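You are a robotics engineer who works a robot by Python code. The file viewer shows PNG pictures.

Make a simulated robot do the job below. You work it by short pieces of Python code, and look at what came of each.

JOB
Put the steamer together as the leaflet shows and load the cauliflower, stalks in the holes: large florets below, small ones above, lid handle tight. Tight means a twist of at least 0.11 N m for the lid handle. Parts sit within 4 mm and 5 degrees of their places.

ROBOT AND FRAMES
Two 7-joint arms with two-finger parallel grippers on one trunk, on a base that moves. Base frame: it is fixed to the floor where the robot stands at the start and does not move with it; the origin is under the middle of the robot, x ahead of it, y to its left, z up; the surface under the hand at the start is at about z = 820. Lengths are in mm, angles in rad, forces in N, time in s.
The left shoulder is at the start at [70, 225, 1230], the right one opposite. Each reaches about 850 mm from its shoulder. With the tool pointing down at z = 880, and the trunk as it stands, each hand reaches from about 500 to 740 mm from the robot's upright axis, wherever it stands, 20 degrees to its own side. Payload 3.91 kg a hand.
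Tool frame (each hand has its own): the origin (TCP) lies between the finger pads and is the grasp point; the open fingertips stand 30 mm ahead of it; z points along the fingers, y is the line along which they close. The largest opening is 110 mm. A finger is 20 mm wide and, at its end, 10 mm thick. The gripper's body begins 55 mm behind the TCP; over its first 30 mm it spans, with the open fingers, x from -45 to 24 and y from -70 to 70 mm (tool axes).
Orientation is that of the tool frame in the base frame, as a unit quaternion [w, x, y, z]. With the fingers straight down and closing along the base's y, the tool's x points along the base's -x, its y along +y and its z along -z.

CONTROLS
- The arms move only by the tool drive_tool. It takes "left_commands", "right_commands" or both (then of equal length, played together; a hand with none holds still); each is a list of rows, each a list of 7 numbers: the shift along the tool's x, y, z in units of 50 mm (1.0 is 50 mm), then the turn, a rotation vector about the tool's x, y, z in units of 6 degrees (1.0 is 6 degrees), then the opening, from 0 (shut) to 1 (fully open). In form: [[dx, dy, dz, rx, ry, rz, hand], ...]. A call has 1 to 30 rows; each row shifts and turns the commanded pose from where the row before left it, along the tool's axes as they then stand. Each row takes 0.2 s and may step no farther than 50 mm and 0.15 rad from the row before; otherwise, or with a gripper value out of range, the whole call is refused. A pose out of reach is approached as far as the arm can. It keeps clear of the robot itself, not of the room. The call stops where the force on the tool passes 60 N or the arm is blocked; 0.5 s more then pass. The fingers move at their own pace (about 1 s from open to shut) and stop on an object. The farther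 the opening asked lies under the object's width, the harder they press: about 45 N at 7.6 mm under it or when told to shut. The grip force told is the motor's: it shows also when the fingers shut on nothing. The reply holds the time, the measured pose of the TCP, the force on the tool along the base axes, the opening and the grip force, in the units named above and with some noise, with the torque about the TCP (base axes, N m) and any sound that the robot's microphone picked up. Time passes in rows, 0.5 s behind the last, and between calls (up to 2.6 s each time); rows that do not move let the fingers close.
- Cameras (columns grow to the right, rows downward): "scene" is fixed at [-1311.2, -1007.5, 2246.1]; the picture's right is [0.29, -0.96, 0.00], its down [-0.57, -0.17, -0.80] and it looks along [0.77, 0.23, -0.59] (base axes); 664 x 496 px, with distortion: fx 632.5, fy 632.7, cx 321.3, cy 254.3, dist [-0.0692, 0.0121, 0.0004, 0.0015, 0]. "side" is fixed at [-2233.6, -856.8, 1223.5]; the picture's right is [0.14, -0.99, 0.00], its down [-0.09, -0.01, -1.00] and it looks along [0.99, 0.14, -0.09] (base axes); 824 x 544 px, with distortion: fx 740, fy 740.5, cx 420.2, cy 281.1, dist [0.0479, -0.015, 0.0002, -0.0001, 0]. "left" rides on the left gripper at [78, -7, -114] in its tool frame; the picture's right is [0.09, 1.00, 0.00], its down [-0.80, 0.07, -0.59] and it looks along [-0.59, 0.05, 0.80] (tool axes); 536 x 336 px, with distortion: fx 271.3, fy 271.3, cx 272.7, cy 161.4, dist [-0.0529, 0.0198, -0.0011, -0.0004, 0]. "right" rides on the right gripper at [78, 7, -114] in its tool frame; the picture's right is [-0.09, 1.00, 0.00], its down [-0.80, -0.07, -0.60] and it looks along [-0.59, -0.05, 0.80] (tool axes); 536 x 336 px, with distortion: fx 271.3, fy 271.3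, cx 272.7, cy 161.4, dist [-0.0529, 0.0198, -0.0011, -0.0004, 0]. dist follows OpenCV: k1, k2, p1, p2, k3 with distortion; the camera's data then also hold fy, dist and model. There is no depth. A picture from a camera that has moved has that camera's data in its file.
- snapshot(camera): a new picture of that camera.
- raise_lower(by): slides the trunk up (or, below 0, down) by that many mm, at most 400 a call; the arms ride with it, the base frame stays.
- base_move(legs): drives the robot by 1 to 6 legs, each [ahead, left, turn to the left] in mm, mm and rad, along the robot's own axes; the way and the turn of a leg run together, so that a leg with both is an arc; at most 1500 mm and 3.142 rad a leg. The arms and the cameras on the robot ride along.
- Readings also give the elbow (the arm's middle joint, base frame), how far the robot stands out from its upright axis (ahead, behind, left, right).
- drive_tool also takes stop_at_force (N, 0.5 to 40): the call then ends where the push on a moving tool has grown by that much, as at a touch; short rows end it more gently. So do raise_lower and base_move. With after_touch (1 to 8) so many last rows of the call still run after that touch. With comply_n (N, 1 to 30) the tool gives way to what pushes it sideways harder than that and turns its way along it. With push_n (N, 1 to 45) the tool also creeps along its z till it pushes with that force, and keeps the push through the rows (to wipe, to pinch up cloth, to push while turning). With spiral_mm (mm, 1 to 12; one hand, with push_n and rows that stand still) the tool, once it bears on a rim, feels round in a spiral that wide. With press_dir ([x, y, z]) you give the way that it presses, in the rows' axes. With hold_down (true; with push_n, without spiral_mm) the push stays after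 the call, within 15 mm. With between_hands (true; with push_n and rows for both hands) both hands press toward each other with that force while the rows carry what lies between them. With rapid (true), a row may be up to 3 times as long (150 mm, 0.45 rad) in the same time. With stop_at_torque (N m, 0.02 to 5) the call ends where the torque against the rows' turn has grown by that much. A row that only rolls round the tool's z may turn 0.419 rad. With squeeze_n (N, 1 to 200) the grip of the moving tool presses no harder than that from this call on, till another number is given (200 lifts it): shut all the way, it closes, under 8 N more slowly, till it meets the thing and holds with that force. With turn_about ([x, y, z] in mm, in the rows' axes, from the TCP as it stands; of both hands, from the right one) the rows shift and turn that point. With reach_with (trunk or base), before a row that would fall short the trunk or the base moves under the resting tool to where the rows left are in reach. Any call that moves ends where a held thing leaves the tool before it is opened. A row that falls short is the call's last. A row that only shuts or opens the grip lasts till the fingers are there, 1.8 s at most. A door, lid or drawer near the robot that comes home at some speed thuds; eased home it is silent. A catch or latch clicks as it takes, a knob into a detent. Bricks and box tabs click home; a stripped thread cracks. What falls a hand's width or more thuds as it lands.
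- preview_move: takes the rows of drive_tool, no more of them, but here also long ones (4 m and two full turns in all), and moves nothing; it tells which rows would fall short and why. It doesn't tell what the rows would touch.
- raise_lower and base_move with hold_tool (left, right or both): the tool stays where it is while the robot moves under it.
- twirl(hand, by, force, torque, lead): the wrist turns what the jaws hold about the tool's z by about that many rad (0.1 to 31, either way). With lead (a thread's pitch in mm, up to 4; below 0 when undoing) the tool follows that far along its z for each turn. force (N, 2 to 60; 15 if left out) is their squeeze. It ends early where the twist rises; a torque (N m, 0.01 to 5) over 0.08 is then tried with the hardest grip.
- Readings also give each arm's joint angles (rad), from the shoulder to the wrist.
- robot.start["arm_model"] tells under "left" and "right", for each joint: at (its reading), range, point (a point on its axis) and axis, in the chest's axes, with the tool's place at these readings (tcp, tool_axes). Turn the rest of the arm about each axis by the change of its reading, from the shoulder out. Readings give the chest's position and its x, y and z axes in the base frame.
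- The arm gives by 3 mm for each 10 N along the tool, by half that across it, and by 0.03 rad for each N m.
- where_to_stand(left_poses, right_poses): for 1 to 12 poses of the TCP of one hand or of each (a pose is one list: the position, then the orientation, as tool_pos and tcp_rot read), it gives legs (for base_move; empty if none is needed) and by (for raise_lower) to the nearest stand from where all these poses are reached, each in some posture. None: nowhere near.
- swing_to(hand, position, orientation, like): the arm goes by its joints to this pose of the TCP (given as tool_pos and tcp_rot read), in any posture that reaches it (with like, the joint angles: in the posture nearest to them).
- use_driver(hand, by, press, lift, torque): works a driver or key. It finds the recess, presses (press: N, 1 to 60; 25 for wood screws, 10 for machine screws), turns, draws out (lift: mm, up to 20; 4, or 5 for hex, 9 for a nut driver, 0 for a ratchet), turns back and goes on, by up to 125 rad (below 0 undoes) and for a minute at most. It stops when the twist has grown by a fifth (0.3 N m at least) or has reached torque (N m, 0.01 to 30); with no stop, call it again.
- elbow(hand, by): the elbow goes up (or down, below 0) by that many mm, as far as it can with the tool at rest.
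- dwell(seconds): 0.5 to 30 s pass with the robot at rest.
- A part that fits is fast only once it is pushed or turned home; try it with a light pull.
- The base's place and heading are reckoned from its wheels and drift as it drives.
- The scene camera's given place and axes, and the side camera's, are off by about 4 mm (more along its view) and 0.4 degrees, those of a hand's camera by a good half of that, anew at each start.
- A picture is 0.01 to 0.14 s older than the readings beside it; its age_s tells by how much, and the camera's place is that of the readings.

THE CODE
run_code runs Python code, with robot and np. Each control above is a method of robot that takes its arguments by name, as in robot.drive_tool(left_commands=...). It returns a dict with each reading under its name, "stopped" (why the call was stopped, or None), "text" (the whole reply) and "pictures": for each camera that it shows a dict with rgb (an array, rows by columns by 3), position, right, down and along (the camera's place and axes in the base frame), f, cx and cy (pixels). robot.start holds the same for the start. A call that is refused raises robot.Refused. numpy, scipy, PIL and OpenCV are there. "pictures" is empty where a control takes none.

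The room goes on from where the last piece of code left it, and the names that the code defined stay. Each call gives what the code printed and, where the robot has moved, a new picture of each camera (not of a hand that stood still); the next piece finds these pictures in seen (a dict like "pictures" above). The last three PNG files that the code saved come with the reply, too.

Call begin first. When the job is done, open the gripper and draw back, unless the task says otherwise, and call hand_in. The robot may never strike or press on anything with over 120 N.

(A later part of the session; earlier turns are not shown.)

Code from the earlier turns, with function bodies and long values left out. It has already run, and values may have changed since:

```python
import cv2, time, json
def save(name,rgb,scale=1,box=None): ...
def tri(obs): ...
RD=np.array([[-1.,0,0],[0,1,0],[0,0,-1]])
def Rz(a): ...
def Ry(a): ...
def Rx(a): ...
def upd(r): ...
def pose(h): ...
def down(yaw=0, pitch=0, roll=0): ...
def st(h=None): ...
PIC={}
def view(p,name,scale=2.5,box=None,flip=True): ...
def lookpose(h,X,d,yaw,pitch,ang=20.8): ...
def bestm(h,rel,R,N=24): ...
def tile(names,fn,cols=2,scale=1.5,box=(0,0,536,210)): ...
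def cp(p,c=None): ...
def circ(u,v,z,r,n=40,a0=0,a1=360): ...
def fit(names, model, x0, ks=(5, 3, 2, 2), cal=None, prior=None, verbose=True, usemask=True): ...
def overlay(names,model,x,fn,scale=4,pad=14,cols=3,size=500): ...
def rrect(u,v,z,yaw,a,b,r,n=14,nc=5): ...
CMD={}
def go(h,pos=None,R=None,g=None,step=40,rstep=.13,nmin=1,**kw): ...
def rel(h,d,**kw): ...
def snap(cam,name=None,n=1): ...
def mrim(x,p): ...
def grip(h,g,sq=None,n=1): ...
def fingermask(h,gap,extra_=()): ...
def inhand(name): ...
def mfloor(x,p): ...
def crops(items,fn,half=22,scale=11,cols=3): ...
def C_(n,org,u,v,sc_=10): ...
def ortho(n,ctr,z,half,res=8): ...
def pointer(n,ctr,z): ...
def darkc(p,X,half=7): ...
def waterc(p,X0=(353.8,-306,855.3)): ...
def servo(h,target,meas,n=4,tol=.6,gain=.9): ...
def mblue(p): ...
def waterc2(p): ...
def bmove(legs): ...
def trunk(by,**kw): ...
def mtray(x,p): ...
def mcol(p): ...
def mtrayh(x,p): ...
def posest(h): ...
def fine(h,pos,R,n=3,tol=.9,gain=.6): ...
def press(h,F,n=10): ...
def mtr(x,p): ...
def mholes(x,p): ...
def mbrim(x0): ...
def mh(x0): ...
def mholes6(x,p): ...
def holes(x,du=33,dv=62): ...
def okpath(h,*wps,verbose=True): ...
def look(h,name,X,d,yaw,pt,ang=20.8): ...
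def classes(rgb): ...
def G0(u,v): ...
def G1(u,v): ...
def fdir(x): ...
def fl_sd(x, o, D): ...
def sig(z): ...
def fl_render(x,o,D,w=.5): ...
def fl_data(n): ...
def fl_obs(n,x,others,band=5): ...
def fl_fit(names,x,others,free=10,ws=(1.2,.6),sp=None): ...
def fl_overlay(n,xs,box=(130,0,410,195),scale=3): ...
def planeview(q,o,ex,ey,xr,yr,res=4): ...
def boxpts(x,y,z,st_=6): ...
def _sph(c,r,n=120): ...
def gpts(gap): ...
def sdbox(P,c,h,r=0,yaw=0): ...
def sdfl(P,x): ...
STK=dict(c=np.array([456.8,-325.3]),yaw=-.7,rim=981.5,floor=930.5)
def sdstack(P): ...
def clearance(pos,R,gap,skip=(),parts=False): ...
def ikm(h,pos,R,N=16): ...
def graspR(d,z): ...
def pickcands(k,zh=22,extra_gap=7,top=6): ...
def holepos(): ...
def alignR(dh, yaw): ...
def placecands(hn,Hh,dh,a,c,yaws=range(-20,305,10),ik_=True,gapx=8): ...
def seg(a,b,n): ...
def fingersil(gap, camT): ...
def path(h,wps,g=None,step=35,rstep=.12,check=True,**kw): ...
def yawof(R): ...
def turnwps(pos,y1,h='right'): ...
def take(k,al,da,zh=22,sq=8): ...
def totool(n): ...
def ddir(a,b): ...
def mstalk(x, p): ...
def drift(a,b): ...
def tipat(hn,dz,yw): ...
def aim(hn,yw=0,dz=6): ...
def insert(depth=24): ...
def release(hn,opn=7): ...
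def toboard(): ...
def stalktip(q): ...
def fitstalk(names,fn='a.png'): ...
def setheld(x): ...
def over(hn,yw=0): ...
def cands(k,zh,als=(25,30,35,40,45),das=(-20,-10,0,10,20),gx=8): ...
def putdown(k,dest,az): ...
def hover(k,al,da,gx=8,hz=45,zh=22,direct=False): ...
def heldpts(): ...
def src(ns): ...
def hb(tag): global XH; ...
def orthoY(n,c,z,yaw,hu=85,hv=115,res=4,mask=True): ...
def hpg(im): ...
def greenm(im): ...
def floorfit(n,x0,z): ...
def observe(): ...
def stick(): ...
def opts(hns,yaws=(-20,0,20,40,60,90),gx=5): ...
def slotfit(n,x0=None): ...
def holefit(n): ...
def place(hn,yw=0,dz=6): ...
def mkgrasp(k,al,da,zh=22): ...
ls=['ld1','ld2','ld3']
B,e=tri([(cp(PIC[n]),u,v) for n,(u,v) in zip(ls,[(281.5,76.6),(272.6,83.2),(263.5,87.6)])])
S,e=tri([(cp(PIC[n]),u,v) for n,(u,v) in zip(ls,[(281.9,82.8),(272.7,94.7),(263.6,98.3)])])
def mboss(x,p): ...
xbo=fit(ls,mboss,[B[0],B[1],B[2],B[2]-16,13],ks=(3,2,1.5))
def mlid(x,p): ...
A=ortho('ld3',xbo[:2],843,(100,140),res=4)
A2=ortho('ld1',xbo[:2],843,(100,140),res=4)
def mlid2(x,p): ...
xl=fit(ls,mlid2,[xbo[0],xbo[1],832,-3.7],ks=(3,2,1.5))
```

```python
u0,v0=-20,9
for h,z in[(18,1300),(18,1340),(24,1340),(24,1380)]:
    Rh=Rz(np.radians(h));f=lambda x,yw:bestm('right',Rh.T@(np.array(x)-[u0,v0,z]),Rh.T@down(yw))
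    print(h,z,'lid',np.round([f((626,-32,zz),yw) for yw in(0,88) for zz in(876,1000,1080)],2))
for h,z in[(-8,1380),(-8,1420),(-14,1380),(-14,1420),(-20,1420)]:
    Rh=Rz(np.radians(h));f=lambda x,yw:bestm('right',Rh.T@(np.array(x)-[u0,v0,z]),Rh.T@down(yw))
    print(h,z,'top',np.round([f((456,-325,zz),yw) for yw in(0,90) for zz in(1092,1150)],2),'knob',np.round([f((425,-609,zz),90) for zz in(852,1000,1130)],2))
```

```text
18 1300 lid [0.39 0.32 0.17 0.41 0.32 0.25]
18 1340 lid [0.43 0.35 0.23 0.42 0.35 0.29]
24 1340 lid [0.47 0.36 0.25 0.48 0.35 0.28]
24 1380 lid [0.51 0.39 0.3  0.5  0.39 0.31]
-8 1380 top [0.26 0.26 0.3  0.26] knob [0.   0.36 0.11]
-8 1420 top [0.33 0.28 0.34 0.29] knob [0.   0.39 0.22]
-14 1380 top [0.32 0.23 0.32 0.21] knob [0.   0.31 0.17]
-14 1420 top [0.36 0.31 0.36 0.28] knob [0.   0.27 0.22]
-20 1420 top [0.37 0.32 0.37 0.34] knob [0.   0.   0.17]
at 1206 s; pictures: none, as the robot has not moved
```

```python
STK['c']=np.array([456.5,-325.7])
path('right',[((480,-230,1140),down(-10))])
bmove([[43,-36,0],[0,0,0.41]]);st()
ls=[]
for i,(d,yw,pt) in enumerate([(280,0,0),(215,-3.6,0)]):
    p,R=lookpose('right',(626,-32,850),d,yw,pt);path('right',[(p,R)],g=1.);n='le%d'%i;snap('right',n,3);PIC[n]['mask']=fingermask('right',110);ls.append(n)
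overlay(ls,lambda x,p:mlid2(x,p)+mboss([x[0],x[1],856.5,843.5,13],p),xl,'a.png',size=800);st('right')
```

```text
[ -19.8    8.3 1378.2] [-20.7, 13.1, 0.024]
left pos [ 374.   356.1 1211.3] yaw/pitch/roll [-62.3  77.9  -0.7] F [-0.4  0.1  0.2] T [-0.01 -0.03  0.01] gap 110.0 gf 0.0 q [ 1.62  1.22 -1.95  1.75 -0.1   0.94  1.19]
right pos [ 583.5  -18.8 1139.8] yaw/pitch/roll [14.1  0.1  0.1] F [0.  0.4 0.5] T [-0.04  0.   -0.02] gap 110.0 gf 0.1 q [ 1.97  0.72 -2.1   1.5  -1.33  0.31  2.48]
right pos [628.3 -30.6 934.8] yaw/pitch/roll [-3.5  0.1 -0.2] F [ 0.1 -0.3 -0.7] T [ 0.   -0.01  0.03] gap 110.0 gf 0.1 q [ 1.48  0.55 -2.1   1.02 -1.03  0.21  2.61]
at 1213 s; pictures: scene, right, left, side, a.png
```

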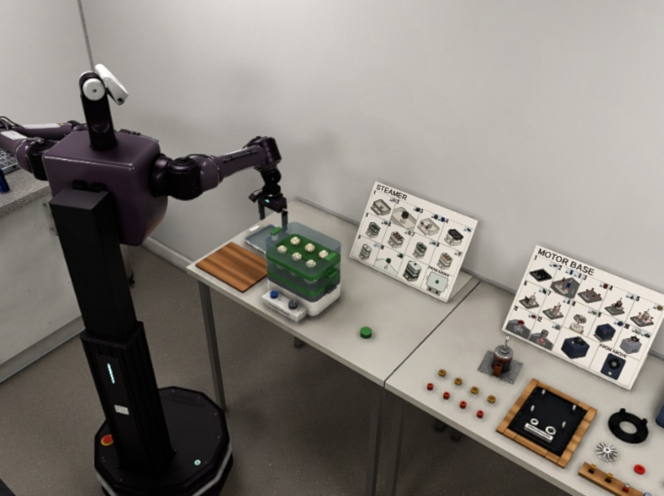

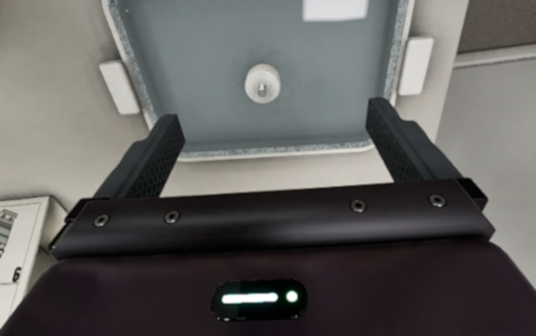

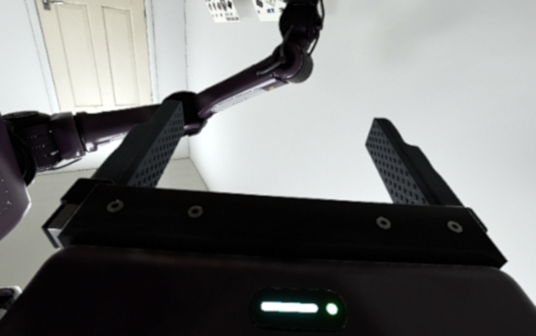

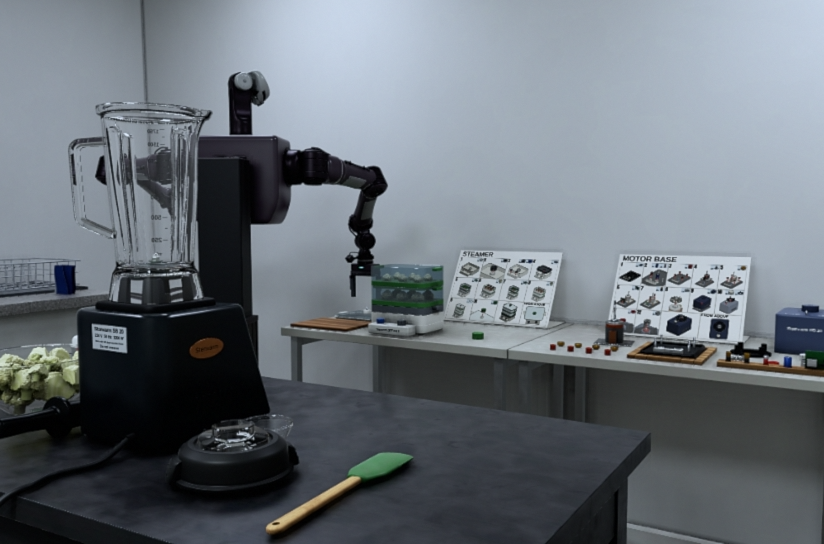

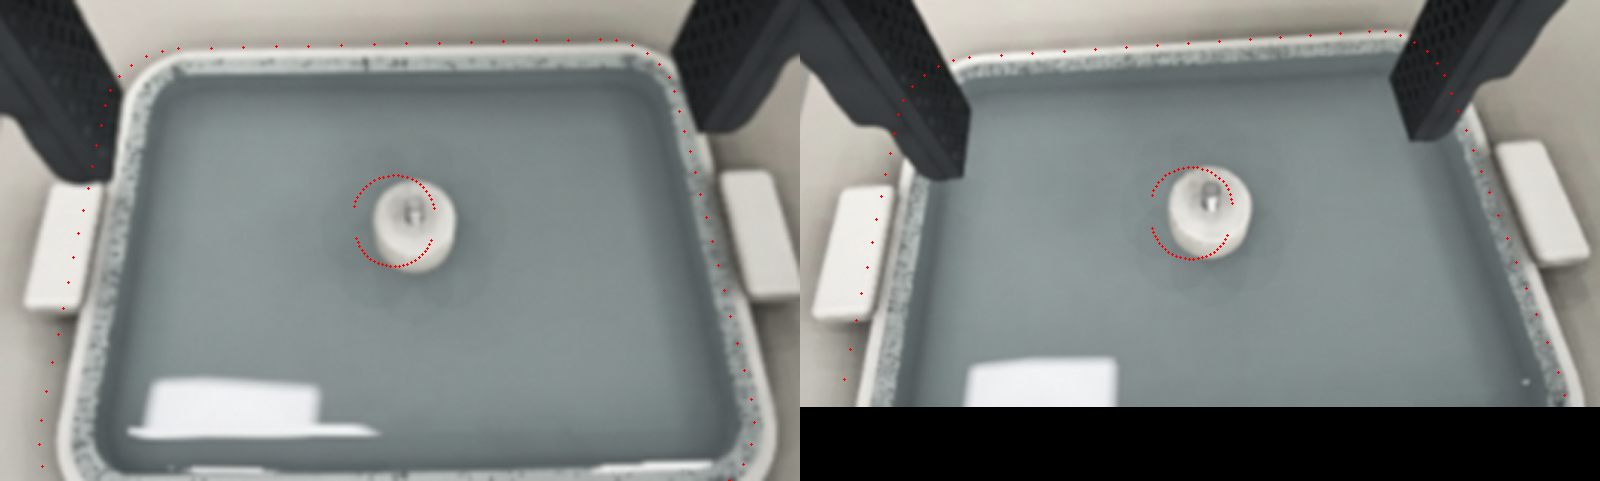

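```python
ml=lambda x,p:mlid2([x[0],x[1],833,x[2]],p)+mboss([x[0],x[1],856.5,843.5,13],p)
xl2=fit(ls,ml,[625.3,-37.5,-3.8],ks=(4,2,1.5));print(xl2.round(2))
for n in ls: print(fit([n],ml,xl2,ks=(3,2,1.5)).round(2), fit([n],lambda x,p:mboss([x[0],x[1],856.5,843.5,13],p),xl2[:2],ks=(3,2,1.5)).round(2))
Rl=down(xl2[2])
grip('right',38/110,200)
path('right',[((*xl2[:2],905),Rl)])
def mlb(p):
    p['mask']=fingermask('right',p['gap']);return fit(['_s'],lambda x,p:mboss([x[0],x[1],856.5,843.5,13],p),xl2[:2],ks=(4,2,1.5),verbose=False)-xl2[:2]
p=servo('right',xl2[:2],mlb);overlay(['_s'],ml,[*(xl2[:2]+mlb(p)),xl2[2]],'a.png',size=1000)
r=rel('right',(0,0,-20),step=6,stop_at_force=3)
r=rel('right',(0,0,-14),step=1,stop_at_force=2);st('right');snap('right','lg0',2);view(PIC['lg0'],'b.png',2.5)
```

```text
rms [(84, 0.82), (79, 0.64)]
[625.13 -37.6   -4.1 ]
rms [(87, 0.35)]
rms [(48, 0.17)]
[623.95 -37.95  -4.17] [623.88 -37.91]
rms [(82, 0.43)]
rms [(48, 0.15)]
[625.73 -37.41  -4.12] [625.64 -37.36]
  tool [626.3 -36.1 905.6] by mark [625.5 -36.1] err [-0.3 -1.5]
  tool [625.2 -38.6 905.4] by mark [624.7 -38.3] err [0.5 0.7]
  tool [625.2 -37.5 904.6] by mark [625.  -37.4] err [ 0.1 -0.2]
  >> stopped in row 14 (right hand): the force on the tool changed by as much as was asked; the commanded pose now lies on the row's line, as far along as the tool got
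right pos [626.3 -39.1 874.7] yaw/pitch/roll [-4.1 -0.2 -0.2] F [-0.5 -0.  -0.4] T [0.01 0.01 0.02] gap 38.3 gf 0.0 q [ 1.33  0.47 -2.1   0.83 -0.94  0.24  2.55]
at 1221 s; pictures: scene, right, side, a.png, b.png
```

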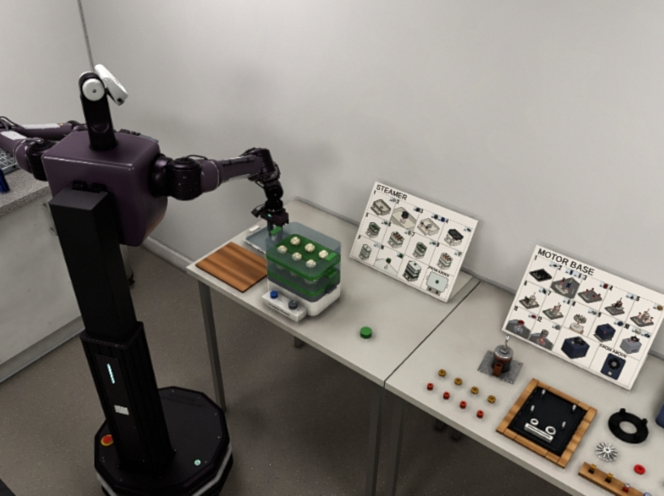

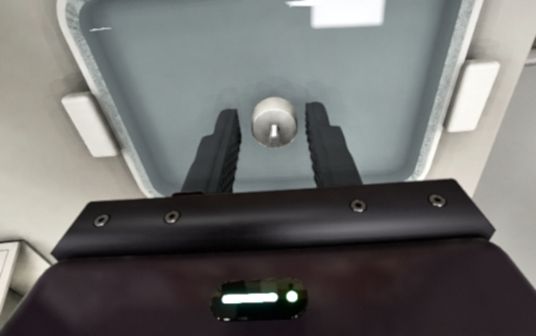

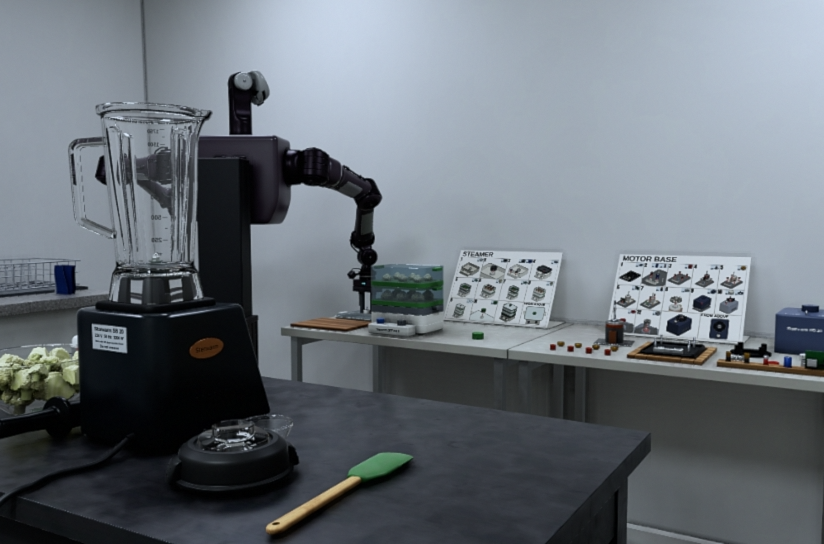

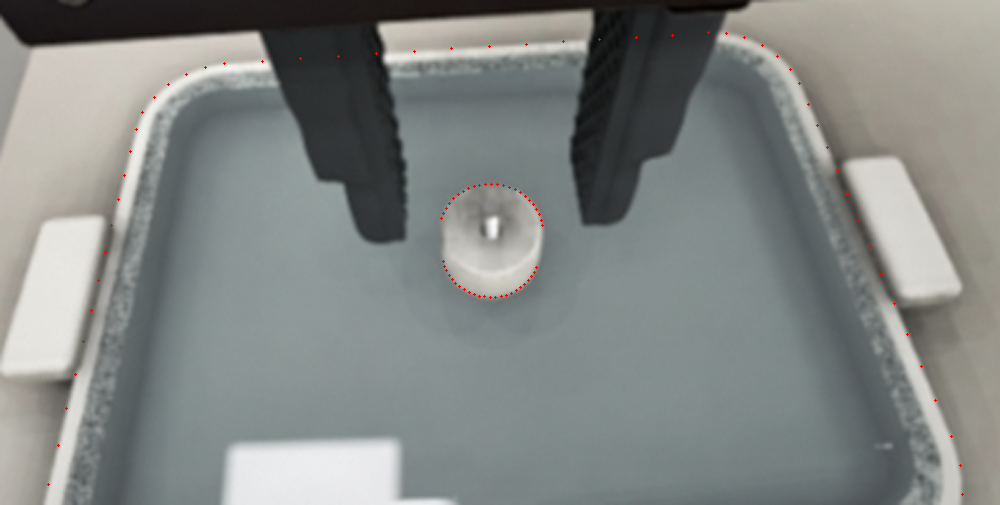

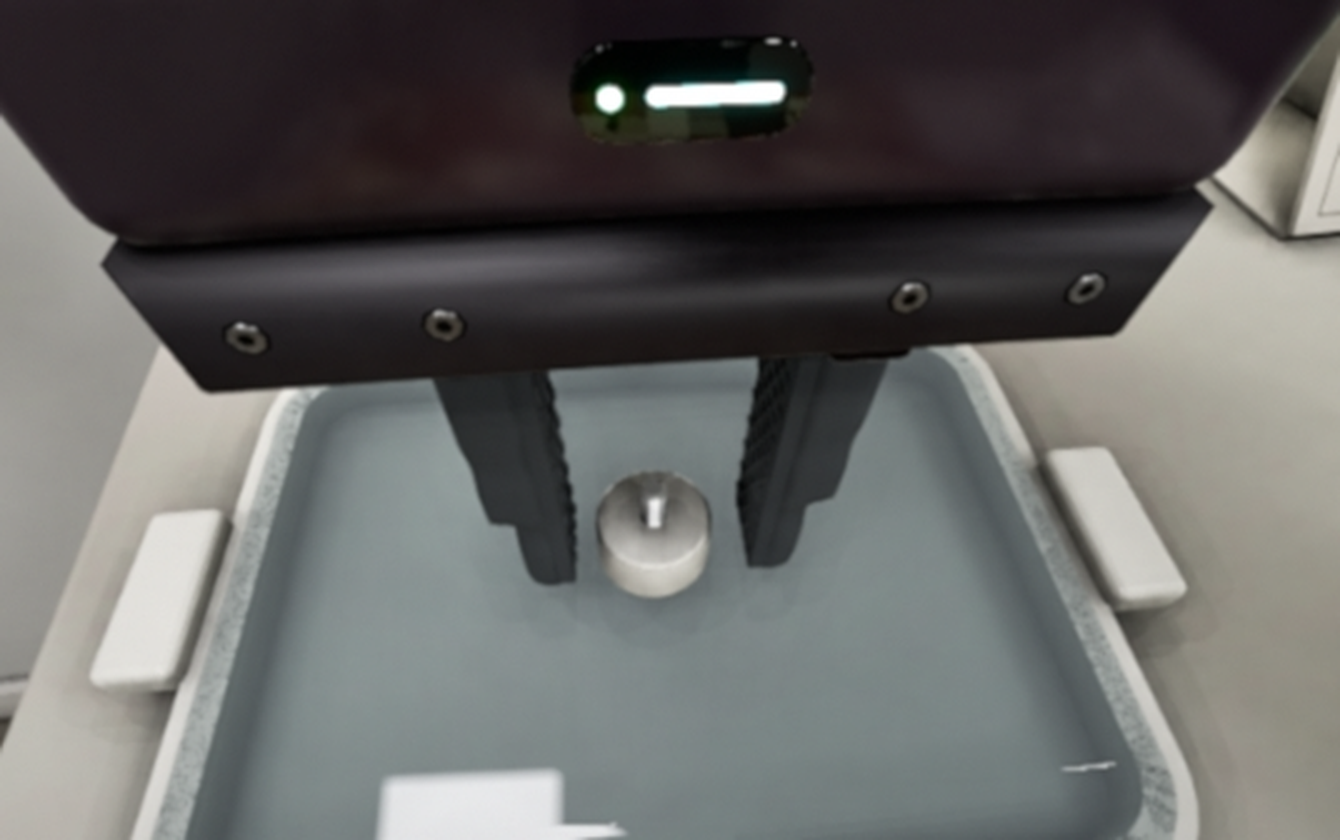

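```python
rel('right',(0,0,1.0))
p=servo('right',xl2[:2],mlb,n=3,tol=.7)
def mlid6(x,p):
    # x: boss-top centre, yaw, rx, ry
    R=Rx(np.radians(x[4]))@Ry(np.radians(x[5]))@Rz(np.radians(x[3]));out=[]
    q=dict(position=R.T@(p['position']-x[:3]))
    for P,T,o in mlid2([0,0,-23.5,0],p)+mboss([0,0,0,-13,13],q)[1:]: out.append((P@R.T+x[:3],T@R.T,o))
    return out
grip('right',0,40);upd(robot.dwell(seconds=.8));st('right');snap('right','lg1',3)
XL=fit([inhand('lg1')],mlid6,[0,0,-18.5,0,0,0],ks=(3,2,1.5),prior=[5,5,1,5,5,5]);print(XL.round(2))
rel('right',(0,0,15),step=3);upd(robot.dwell(seconds=.8));st('right');snap('right','lg2',3)
XL=fit([inhand('lg2')],mlid6,XL,ks=(3,2,1.5),prior=[5,5,1,5,5,5]);print(XL.round(2))
overlay(['lg1_h','lg2_h'],mlid6,XL,'a.png',size=800)
```

```text
tool [625.8 -39.  874.4] by mark [625.7 -39.2] err [-0.6  1.6]
  tool [625.5 -36.7 875. ] by mark [626.1 -37.7] err [-1.   0.1]
  tool [624.7 -37.4 875. ] by mark [624.6 -37.5] err [ 0.5 -0.1]
right pos [625.3 -37.7 875.2] yaw/pitch/roll [-3.9 -0.1  0.1] F [-0.2  0.3  0.9] T [0.01 0.   0.  ] gap 25.0 gf 38.3 q [ 1.33  0.48 -2.09  0.85 -0.94  0.23  2.56]
rms [(44, 0.48)]
[  0.53  -0.04 -18.6   -0.2   -0.18  -0.11]
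right pos [625.3 -37.3 891.5] yaw/pitch/roll [-3.9 -0.2 -0.1] F [ 0.2 -0.2 -1.2] T [-0.02 -0.04 -0.01] gap 25.0 gf 38.1 q [ 1.36  0.51 -2.08  0.9  -0.97  0.21  2.56]
rms [(44, 0.5)]
[  0.54  -0.07 -18.65  -0.21  -0.16  -0.1 ]
at 1226 s; pictures: scene, right, side, a.png
```

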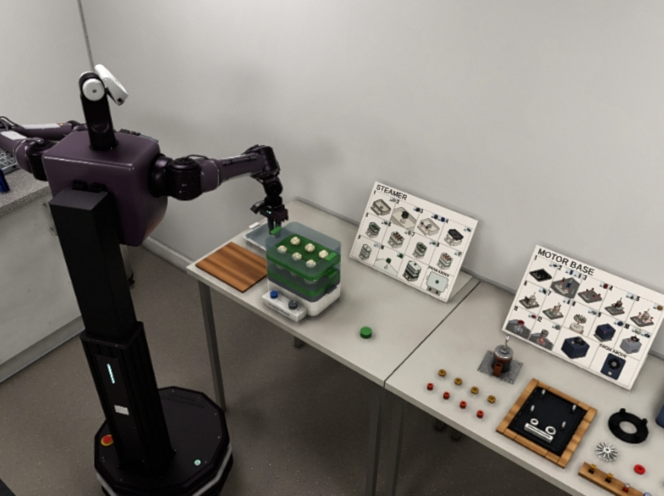

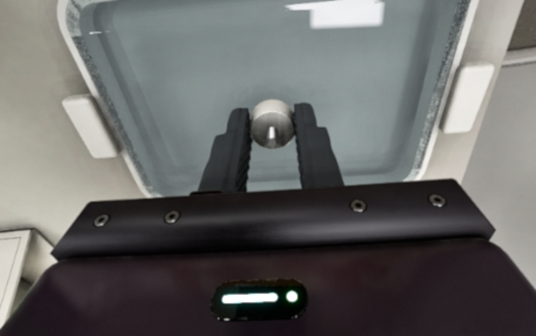

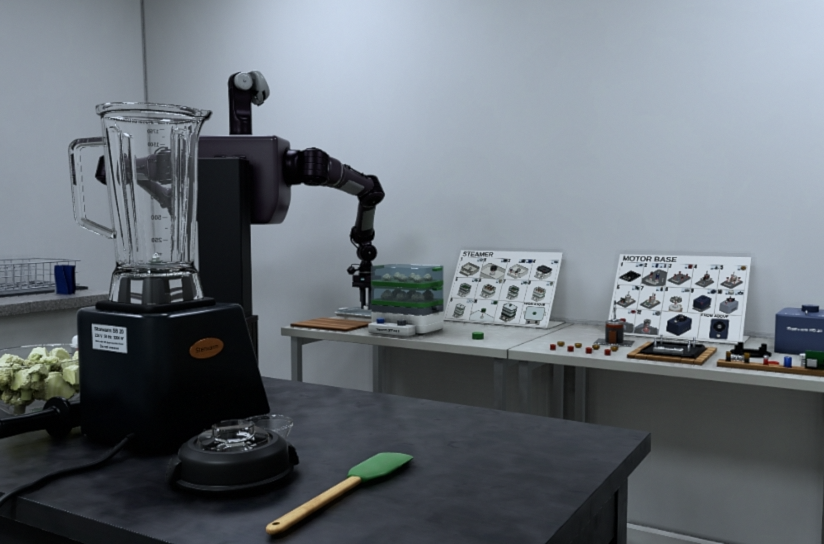

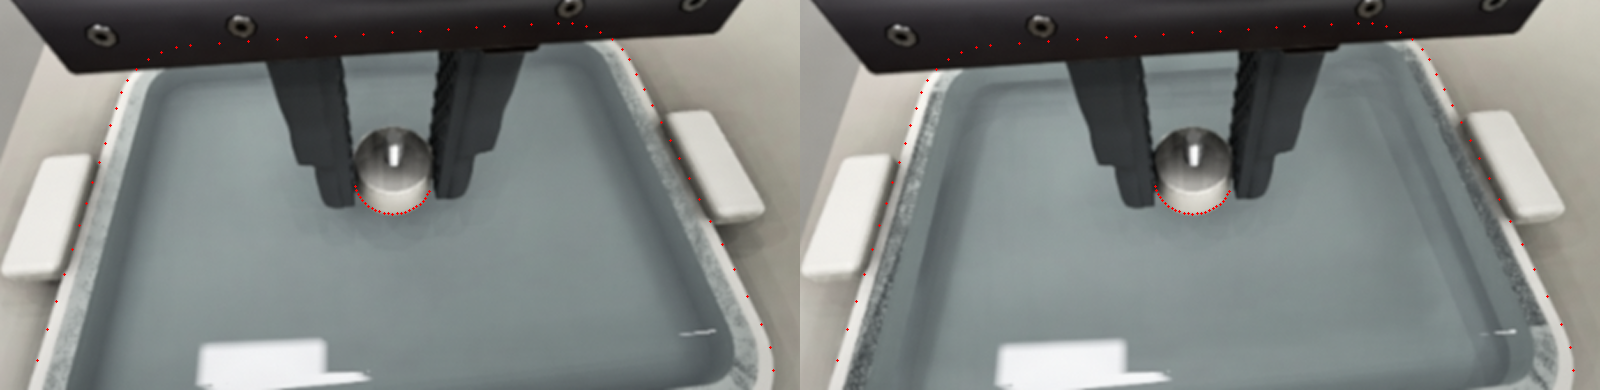

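```python
def hl(tag):
    global XL
    snap('right',tag,2);XL=fit([inhand(tag)],mlid6,XL,ks=(4,2,1.5),prior=[5,5,1,5,5,5],verbose=False);print(tag,XL.round(2))
path('right',[((625,-37,1000),Rl),((590,10,1090),down(14))],step=14,rstep=.04);hl('l1')
trunk(50);hl('l2');st('right')
assert pose('right')[0][2]>1130
bmove([[0,0,-.535]]);hl('l3');st('right')
```

```text
l1 [  0.69  -0.22 -18.64  -0.22  -0.01  -0.04]
 [ -18.8    9.1 1423.2]
l2 [  0.87  -1.2  -18.65  -0.19   0.54   0.03]
right pos [ 590.2    9.8 1140.4] yaw/pitch/roll [13.9 -0.1 -0.1] F [ 0.3 -0.5 -1.4] T [-0.    0.01 -0.01] gap 25.0 gf 38.3 q [ 1.8   0.64 -2.01  1.38 -1.31  0.24  2.48]
 [ -18.7    6.2 1423.8] [-23.3, 14.2, -0.532]
l3 [  1.05  -0.16 -19.32   0.47   0.22   0.84]
right pos [ 499.2 -315.9 1141.9] yaw/pitch/roll [-18.3  -0.   -0.3] F [-0.   0.1 -1.3] T [-0.01 -0.02 -0.01] gap 25.0 gf 38.0 q [ 1.8   0.64 -2.01  1.38 -1.31  0.24  2.48]
at 1234 s; pictures: scene, right, left, side
```

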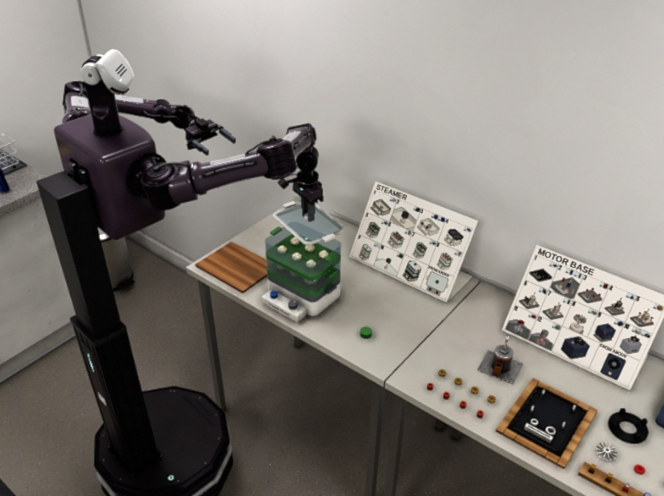

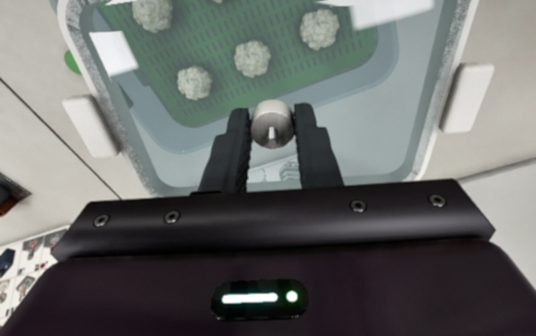

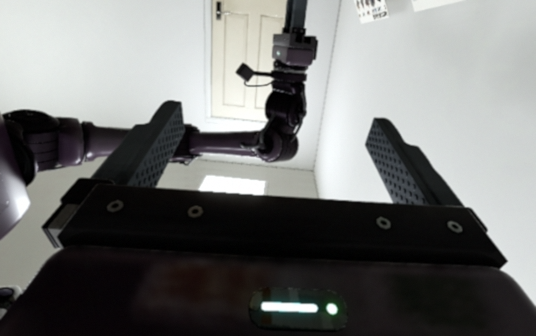

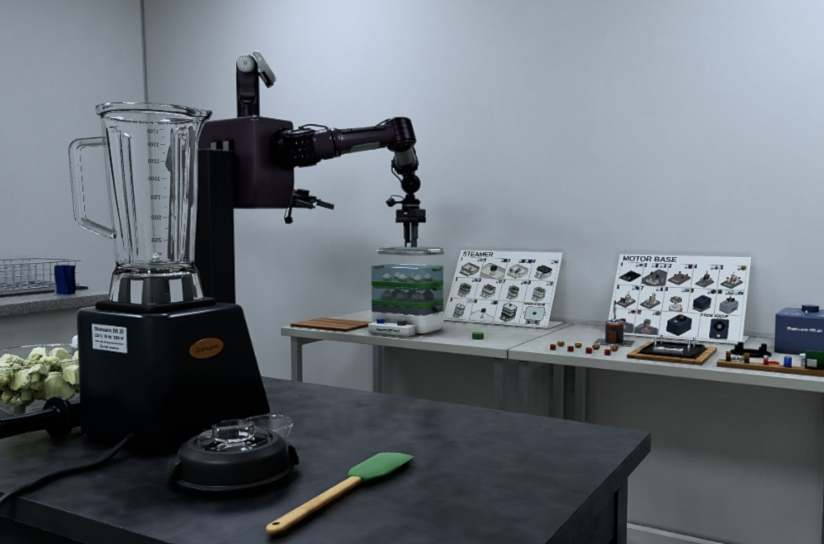

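```python
path('right',[((456.5,-325.7,1125),down(-.3))],step=12,rstep=.04);snap('right','lo0',4);PIC['lo0']['mask']=fingermask('right',25,[_sph([0,0,18],18,40)])
A,m=orthoY('lo0',STK['c'],995.6,-.45)
for hu in(-33,33):
    for hv in(-62,0,62): cv2.circle(A,(int((115-hv)*4),int((85-hu)*4)),66,(255,0,0),1)
save('a.png',A)
A,m=orthoY('lo0',STK['c'],995.6,-.45,70,102);print(greenm(A).mean())
def hshift(a,b):
    out=[]
    for (u0,v0,u1,v1) in((62,92,122,162),(440,58,498,136),(250,96,296,150)):
        f=lambda n:cv2.GaussianBlur(cv2.cvtColor(PIC[n]['rgb'],cv2.COLOR_RGB2GRAY).astype(np.float32),(0,0),.8)
        gm=lambda z:np.hypot(cv2.Sobel(z,cv2.CV_32F,1,0),cv2.Sobel(z,cv2.CV_32F,0,1))**.5
        A_,B_=gm(f(a)),gm(f(b));m=cv2.matchTemplate(B_[v0-8:v1+8,u0-8:u1+8],A_[v0:v1,u0:u1],cv2.TM_CCOEFF_NORMED);j,i=np.unravel_index(m.argmax(),m.shape);sp=lambda y0,y1,y2:.5*(y0-y2)/(y0-2*y1+y2)
        out.append((round(i-8+sp(*m[j,i-1:i+2]),1),round(j-8+sp(*m[j-1:j+2,i]),1),round(float(m.max()),2)) if 0<i<16 and 0<j<16 else None)
    return out
for n in('lg2','l1','l2','l3','lo0'): print(n,hshift('lg1',n))
tile(['lg2','lo0'],'b.png',cols=1,scale=3)
```

```text
0.02662158613445378
lg2 [(np.float64(-0.0), np.float64(0.0), 0.95), (np.float64(0.0), np.float64(0.1), 0.9), (np.float64(0.1), np.float64(0.0), 0.98)]
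l1 [(np.float64(-0.1), np.float64(0.2), 0.77), (np.float64(0.2), np.float64(0.2), 0.84), (np.float64(0.3), np.float64(0.1), 0.8)]
l2 [(np.float64(-0.0), np.float64(-0.0), 0.86), (np.float64(0.1), np.float64(0.1), 0.86), (np.float64(0.3), np.float64(0.1), 0.79)]
l3 [(np.float64(0.1), np.float64(-0.2), 0.72), (np.float64(0.1), np.float64(0.2), 0.89), (np.float64(0.1), np.float64(0.1), 0.88)]
lo0 [(np.float64(-0.1), np.float64(0.0), 0.79), (np.float64(0.0), np.float64(-0.1), 0.9), (np.float64(0.3), np.float64(0.0), 0.77)]
at 1236 s; pictures: scene, right, side, a.png, b.png
```

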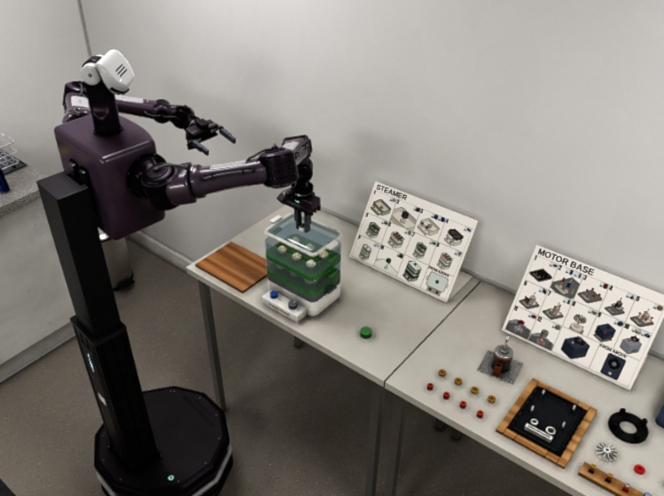

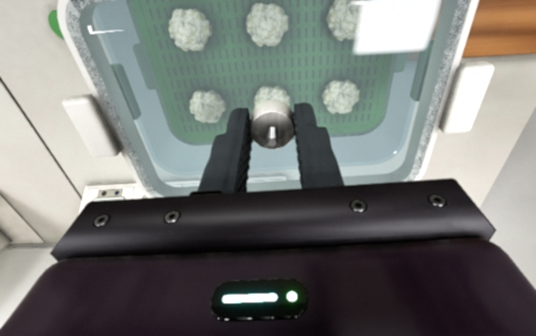

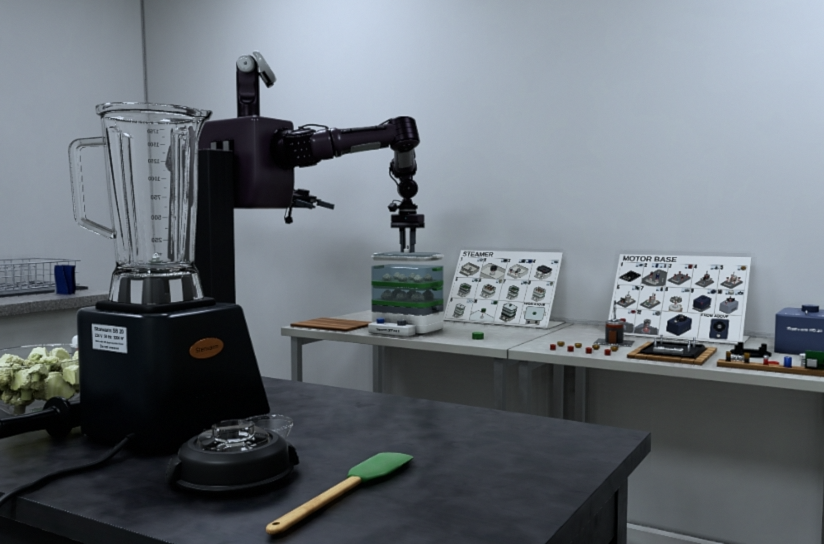

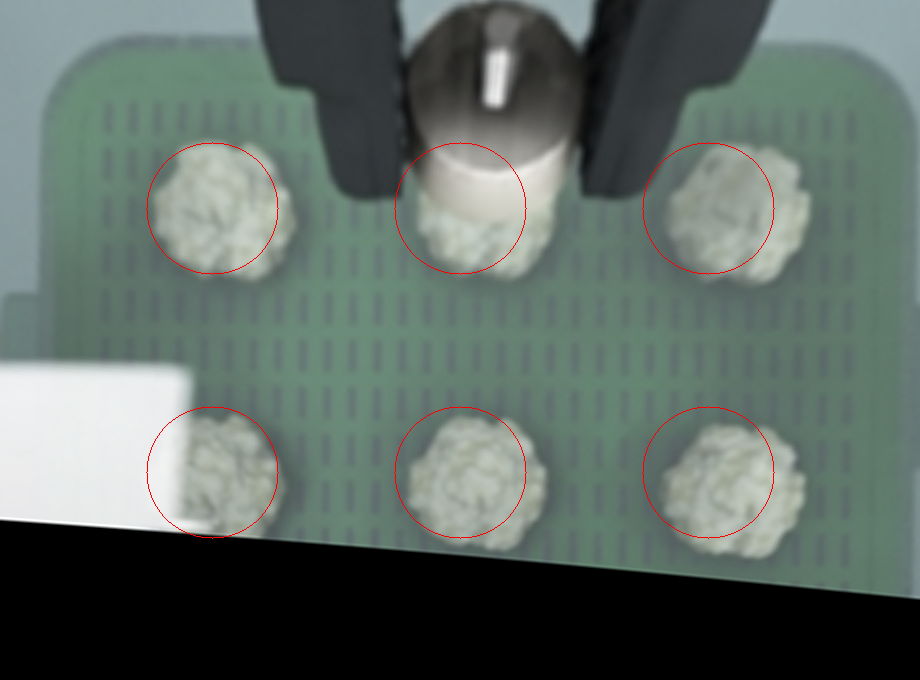

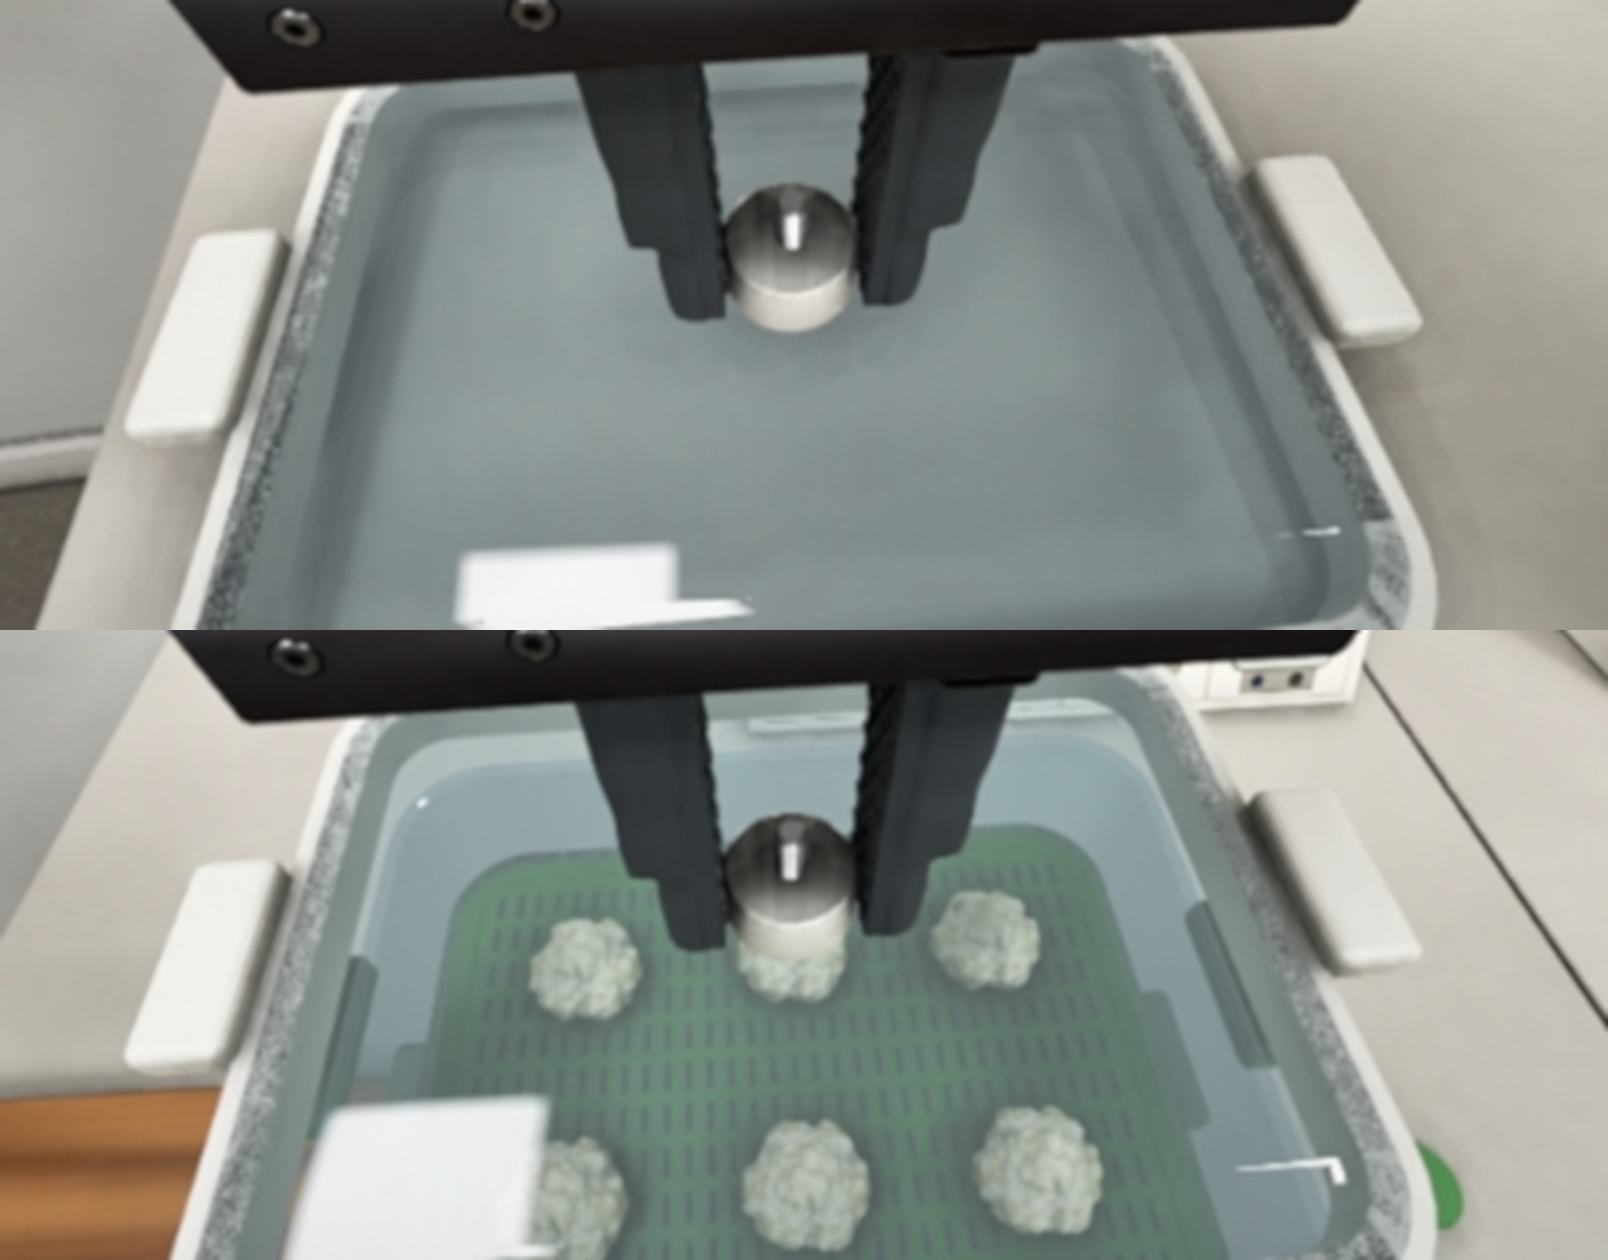

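```python
XL=np.array([.53,-.05,-18.6,-.2,-.17,-.1])
greenm0=greenm
def greenm(im):
    f=cv2.GaussianBlur(im,(0,0),3).astype(float);return cv2.erode(((f[...,1]>f[...,0]*1.12)&(f[...,1]>f[...,2]*1.04)&(f[...,1]<185)).astype(np.uint8),np.ones((17,17)))
for x0_ in([452.5,-330.3,-.8],[453.5,-330,-1.2],[456,-330,-.8],[452.5,-324.2,-.8],[452.5,-336.5,-.8]): print(floorfit('lo0',x0_,995.6))
xf,_=floorfit('lo0',[452.5,-330.3,-.8],995.6)
A,m=orthoY('lo0',xf[:2],995.6+11,xf[2])
for hu in(-33,33):
    for hv in(-62,0,62): cv2.circle(A,(int((115-hv)*4),int((85-hu)*4)),66,(255,0,0),1)
save('a.png',A)
```

```text
(array([ 451.845, -329.535,   -1.08 ]), np.float64(0.7726719379425049))
(array([ 451.899, -329.57 ,   -1.066]), np.float64(0.7737201452255249))
(array([ 451.868, -329.51 ,   -1.028]), np.float64(0.7721785306930542))
(array([ 452.027, -323.414,   -0.954]), np.float64(0.7388284206390381))
(array([ 451.866, -335.736,   -0.998]), np.float64(0.7541772127151489))
at 1236 s; pictures: a.png
```

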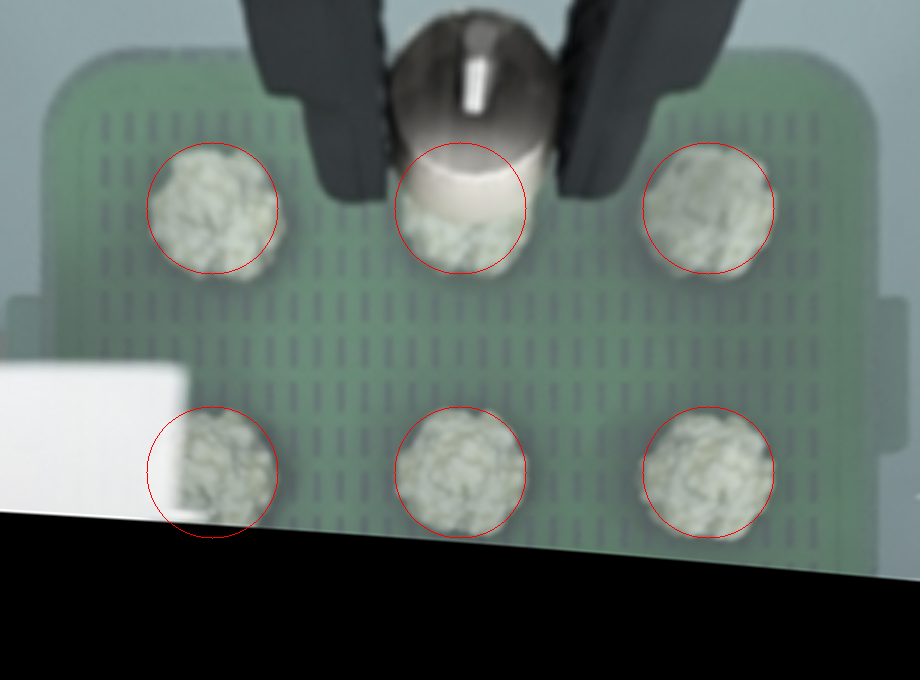

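```python
STK['c']=np.array([451.9,-329.55]);STK['yaw']=-1.05
go('right',(451.4,-329.5,1108),down(-.85),step=8)
for i in range(4):
    p=snap('right','lo1',3);p['mask']=fingermask('right',25,[_sph([0,0,18],18,40)]);xf,s_=floorfit('lo1',[*STK['c'],STK['yaw']],995.6)
    t,Rt=p['tool'];Rh=Rt@RD.T;c=t+Rh@(XL[:3]+[0,0,-35]);yw=np.degrees(np.arctan2(Rh[1,0],Rh[0,0]))+XL[3]
    e=xf[:2]-c[:2];ey=xf[2]-yw;print(xf.round(2),round(s_,2),'lid',c.round(1),round(yw,2),'err',e.round(2),round(ey,2))
    if np.linalg.norm(e)<.7 and abs(ey)<.3 or i==3: break
    go('right',CMD['right'][0]+[*(e*.8),0],Rz(np.radians(ey*.8))@CMD['right'][1])
r=rel('right',(0,0,-19),step=1.2,stop_at_force=3);upd(robot.dwell(seconds=.6));st('right');snap('right','lo2',3);print(hshift('lg1','lo2'))
```

```text
[ 452.58 -329.52   -1.29] 0.73 lid [ 451.5 -329.3 1054.5] -1.2 err [ 1.09 -0.17] -0.09
[ 453.43 -329.72   -1.05] 0.78 lid [ 452.5 -330.  1055.3] -1.13 err [0.96 0.24] 0.08
[ 454.69 -328.45   -0.92] 0.8 lid [ 454.5 -327.9 1054.6] -1.1 err [ 0.19 -0.59] 0.18
  >> stopped in row 15 (right hand): the force on the tool changed by as much as was asked; the commanded pose now lies on the row's line, as far along as the tool got
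right pos [ 451.9 -330.3 1092.6] yaw/pitch/roll [-0.9 -0.1 -0. ] F [ 0.2  1.1 -1.1] T [ 0.07 -0.03  0.01] gap 25.0 gf 38.0 q [ 1.75  0.78 -2.05  1.56 -1.21  0.13  2.22]
[(np.float64(-0.1), np.float64(-0.1), 0.8), (np.float64(-0.0), np.float64(-0.4), 0.86), (np.float64(0.3), np.float64(-0.1), 0.92)]
at 1242 s; pictures: scene, right, side
```

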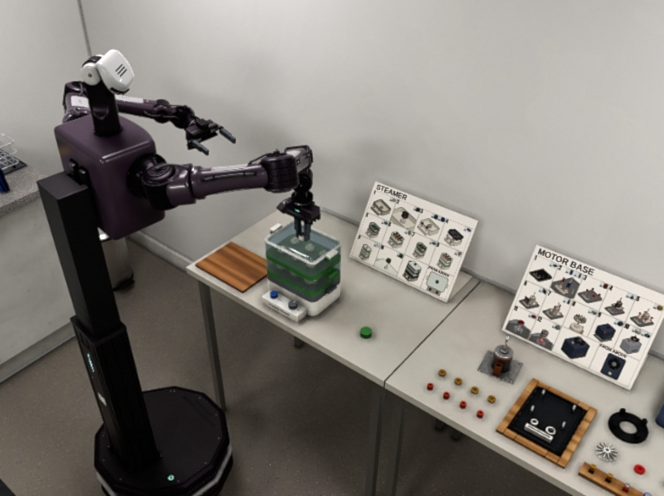

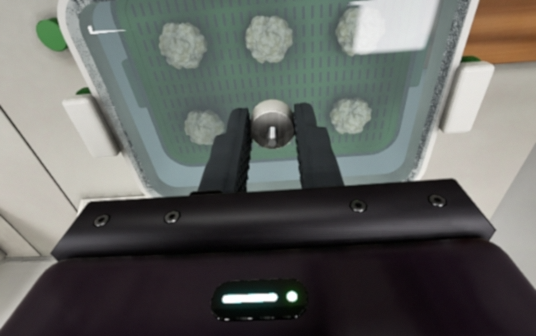

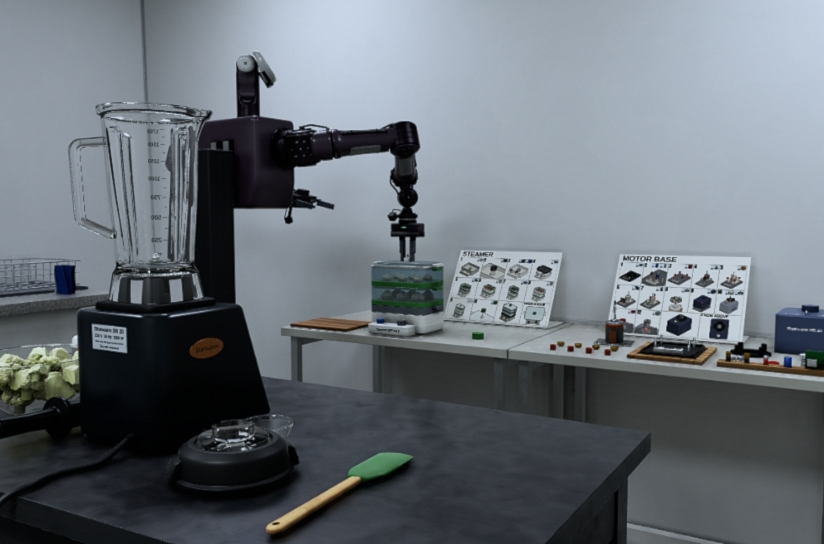

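```python
press('right',8,n=6)
grip('right',40/110);upd(robot.dwell(seconds=.6));st('right');snap('right','lo3',3);print(hshift('lg1','lo3'))
rel('right',(0,0,25),step=6)
ls=[]
for i,(d,yw,pt) in enumerate([(200,0,0),(210,90,0),(220,45,12),(230,0,25)]):
    p,R=lookpose('right',(452,-329.5,1073),d,yw,pt)
    if p[2]<1130: p=p+[0,0,1130-p[2]]
    if okpath('right',(p,R)): go('right',p,R,g=1.);upd(robot.dwell(seconds=.5));n='lt%d'%i;snap('right',n,3);PIC[n]['mask']=fingermask('right',110);ls.append(n)
xL6=fit(ls,mlid6,[452.5,-329.5,1073.4,-1.05,0,0],ks=(3,2,1.5));print(xL6.round(2))
overlay(ls,mlid6,xL6,'a.png',size=800,cols=2)
snap('side','sd',4);save('c.png',PIC['sd']['rgb'],8,box=(355,240,460,345))
```

```text
right pos [ 451.9 -330.2 1092.6] yaw/pitch/roll [-0.9 -0.   0. ] F [ 0.1 -1.8  4.8] T [ 0.25 -0.11  0.04] gap 25.0 gf 37.8 q [ 1.75  0.77 -2.05  1.56 -1.21  0.13  2.22]
right pos [ 452.8 -329.9 1093.2] yaw/pitch/roll [-0.9 -0.1 -0.1] F [ 0.3  0.7 -0.5] T [ 0.09 -0.05  0.03] gap 25.0 gf 38.5 q [ 1.75  0.78 -2.05  1.56 -1.22  0.13  2.22]
right pos [ 452.8 -329.5 1093.6] yaw/pitch/roll [-0.9 -0.1 -0.1] F [ 1.1  0.2 -0.8] T [0.01 0.02 0.01] gap 40.0 gf 0.0 q [ 1.75  0.77 -2.05  1.56 -1.22  0.13  2.22]
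[(np.float64(-0.2), np.float64(-0.6), 0.81), (np.float64(-0.7), np.float64(-0.0), 0.9), (np.float64(-0.1), np.float64(-0.6), 0.73)]
rms [(49, 0.33), (62, 0.62), (68, 0.61), (52, 0.64)]
[ 453.23 -330.16 1074.95   -1.06    0.17   -0.05]
at 1257 s; pictures: scene, right, side, a.png, c.png
```

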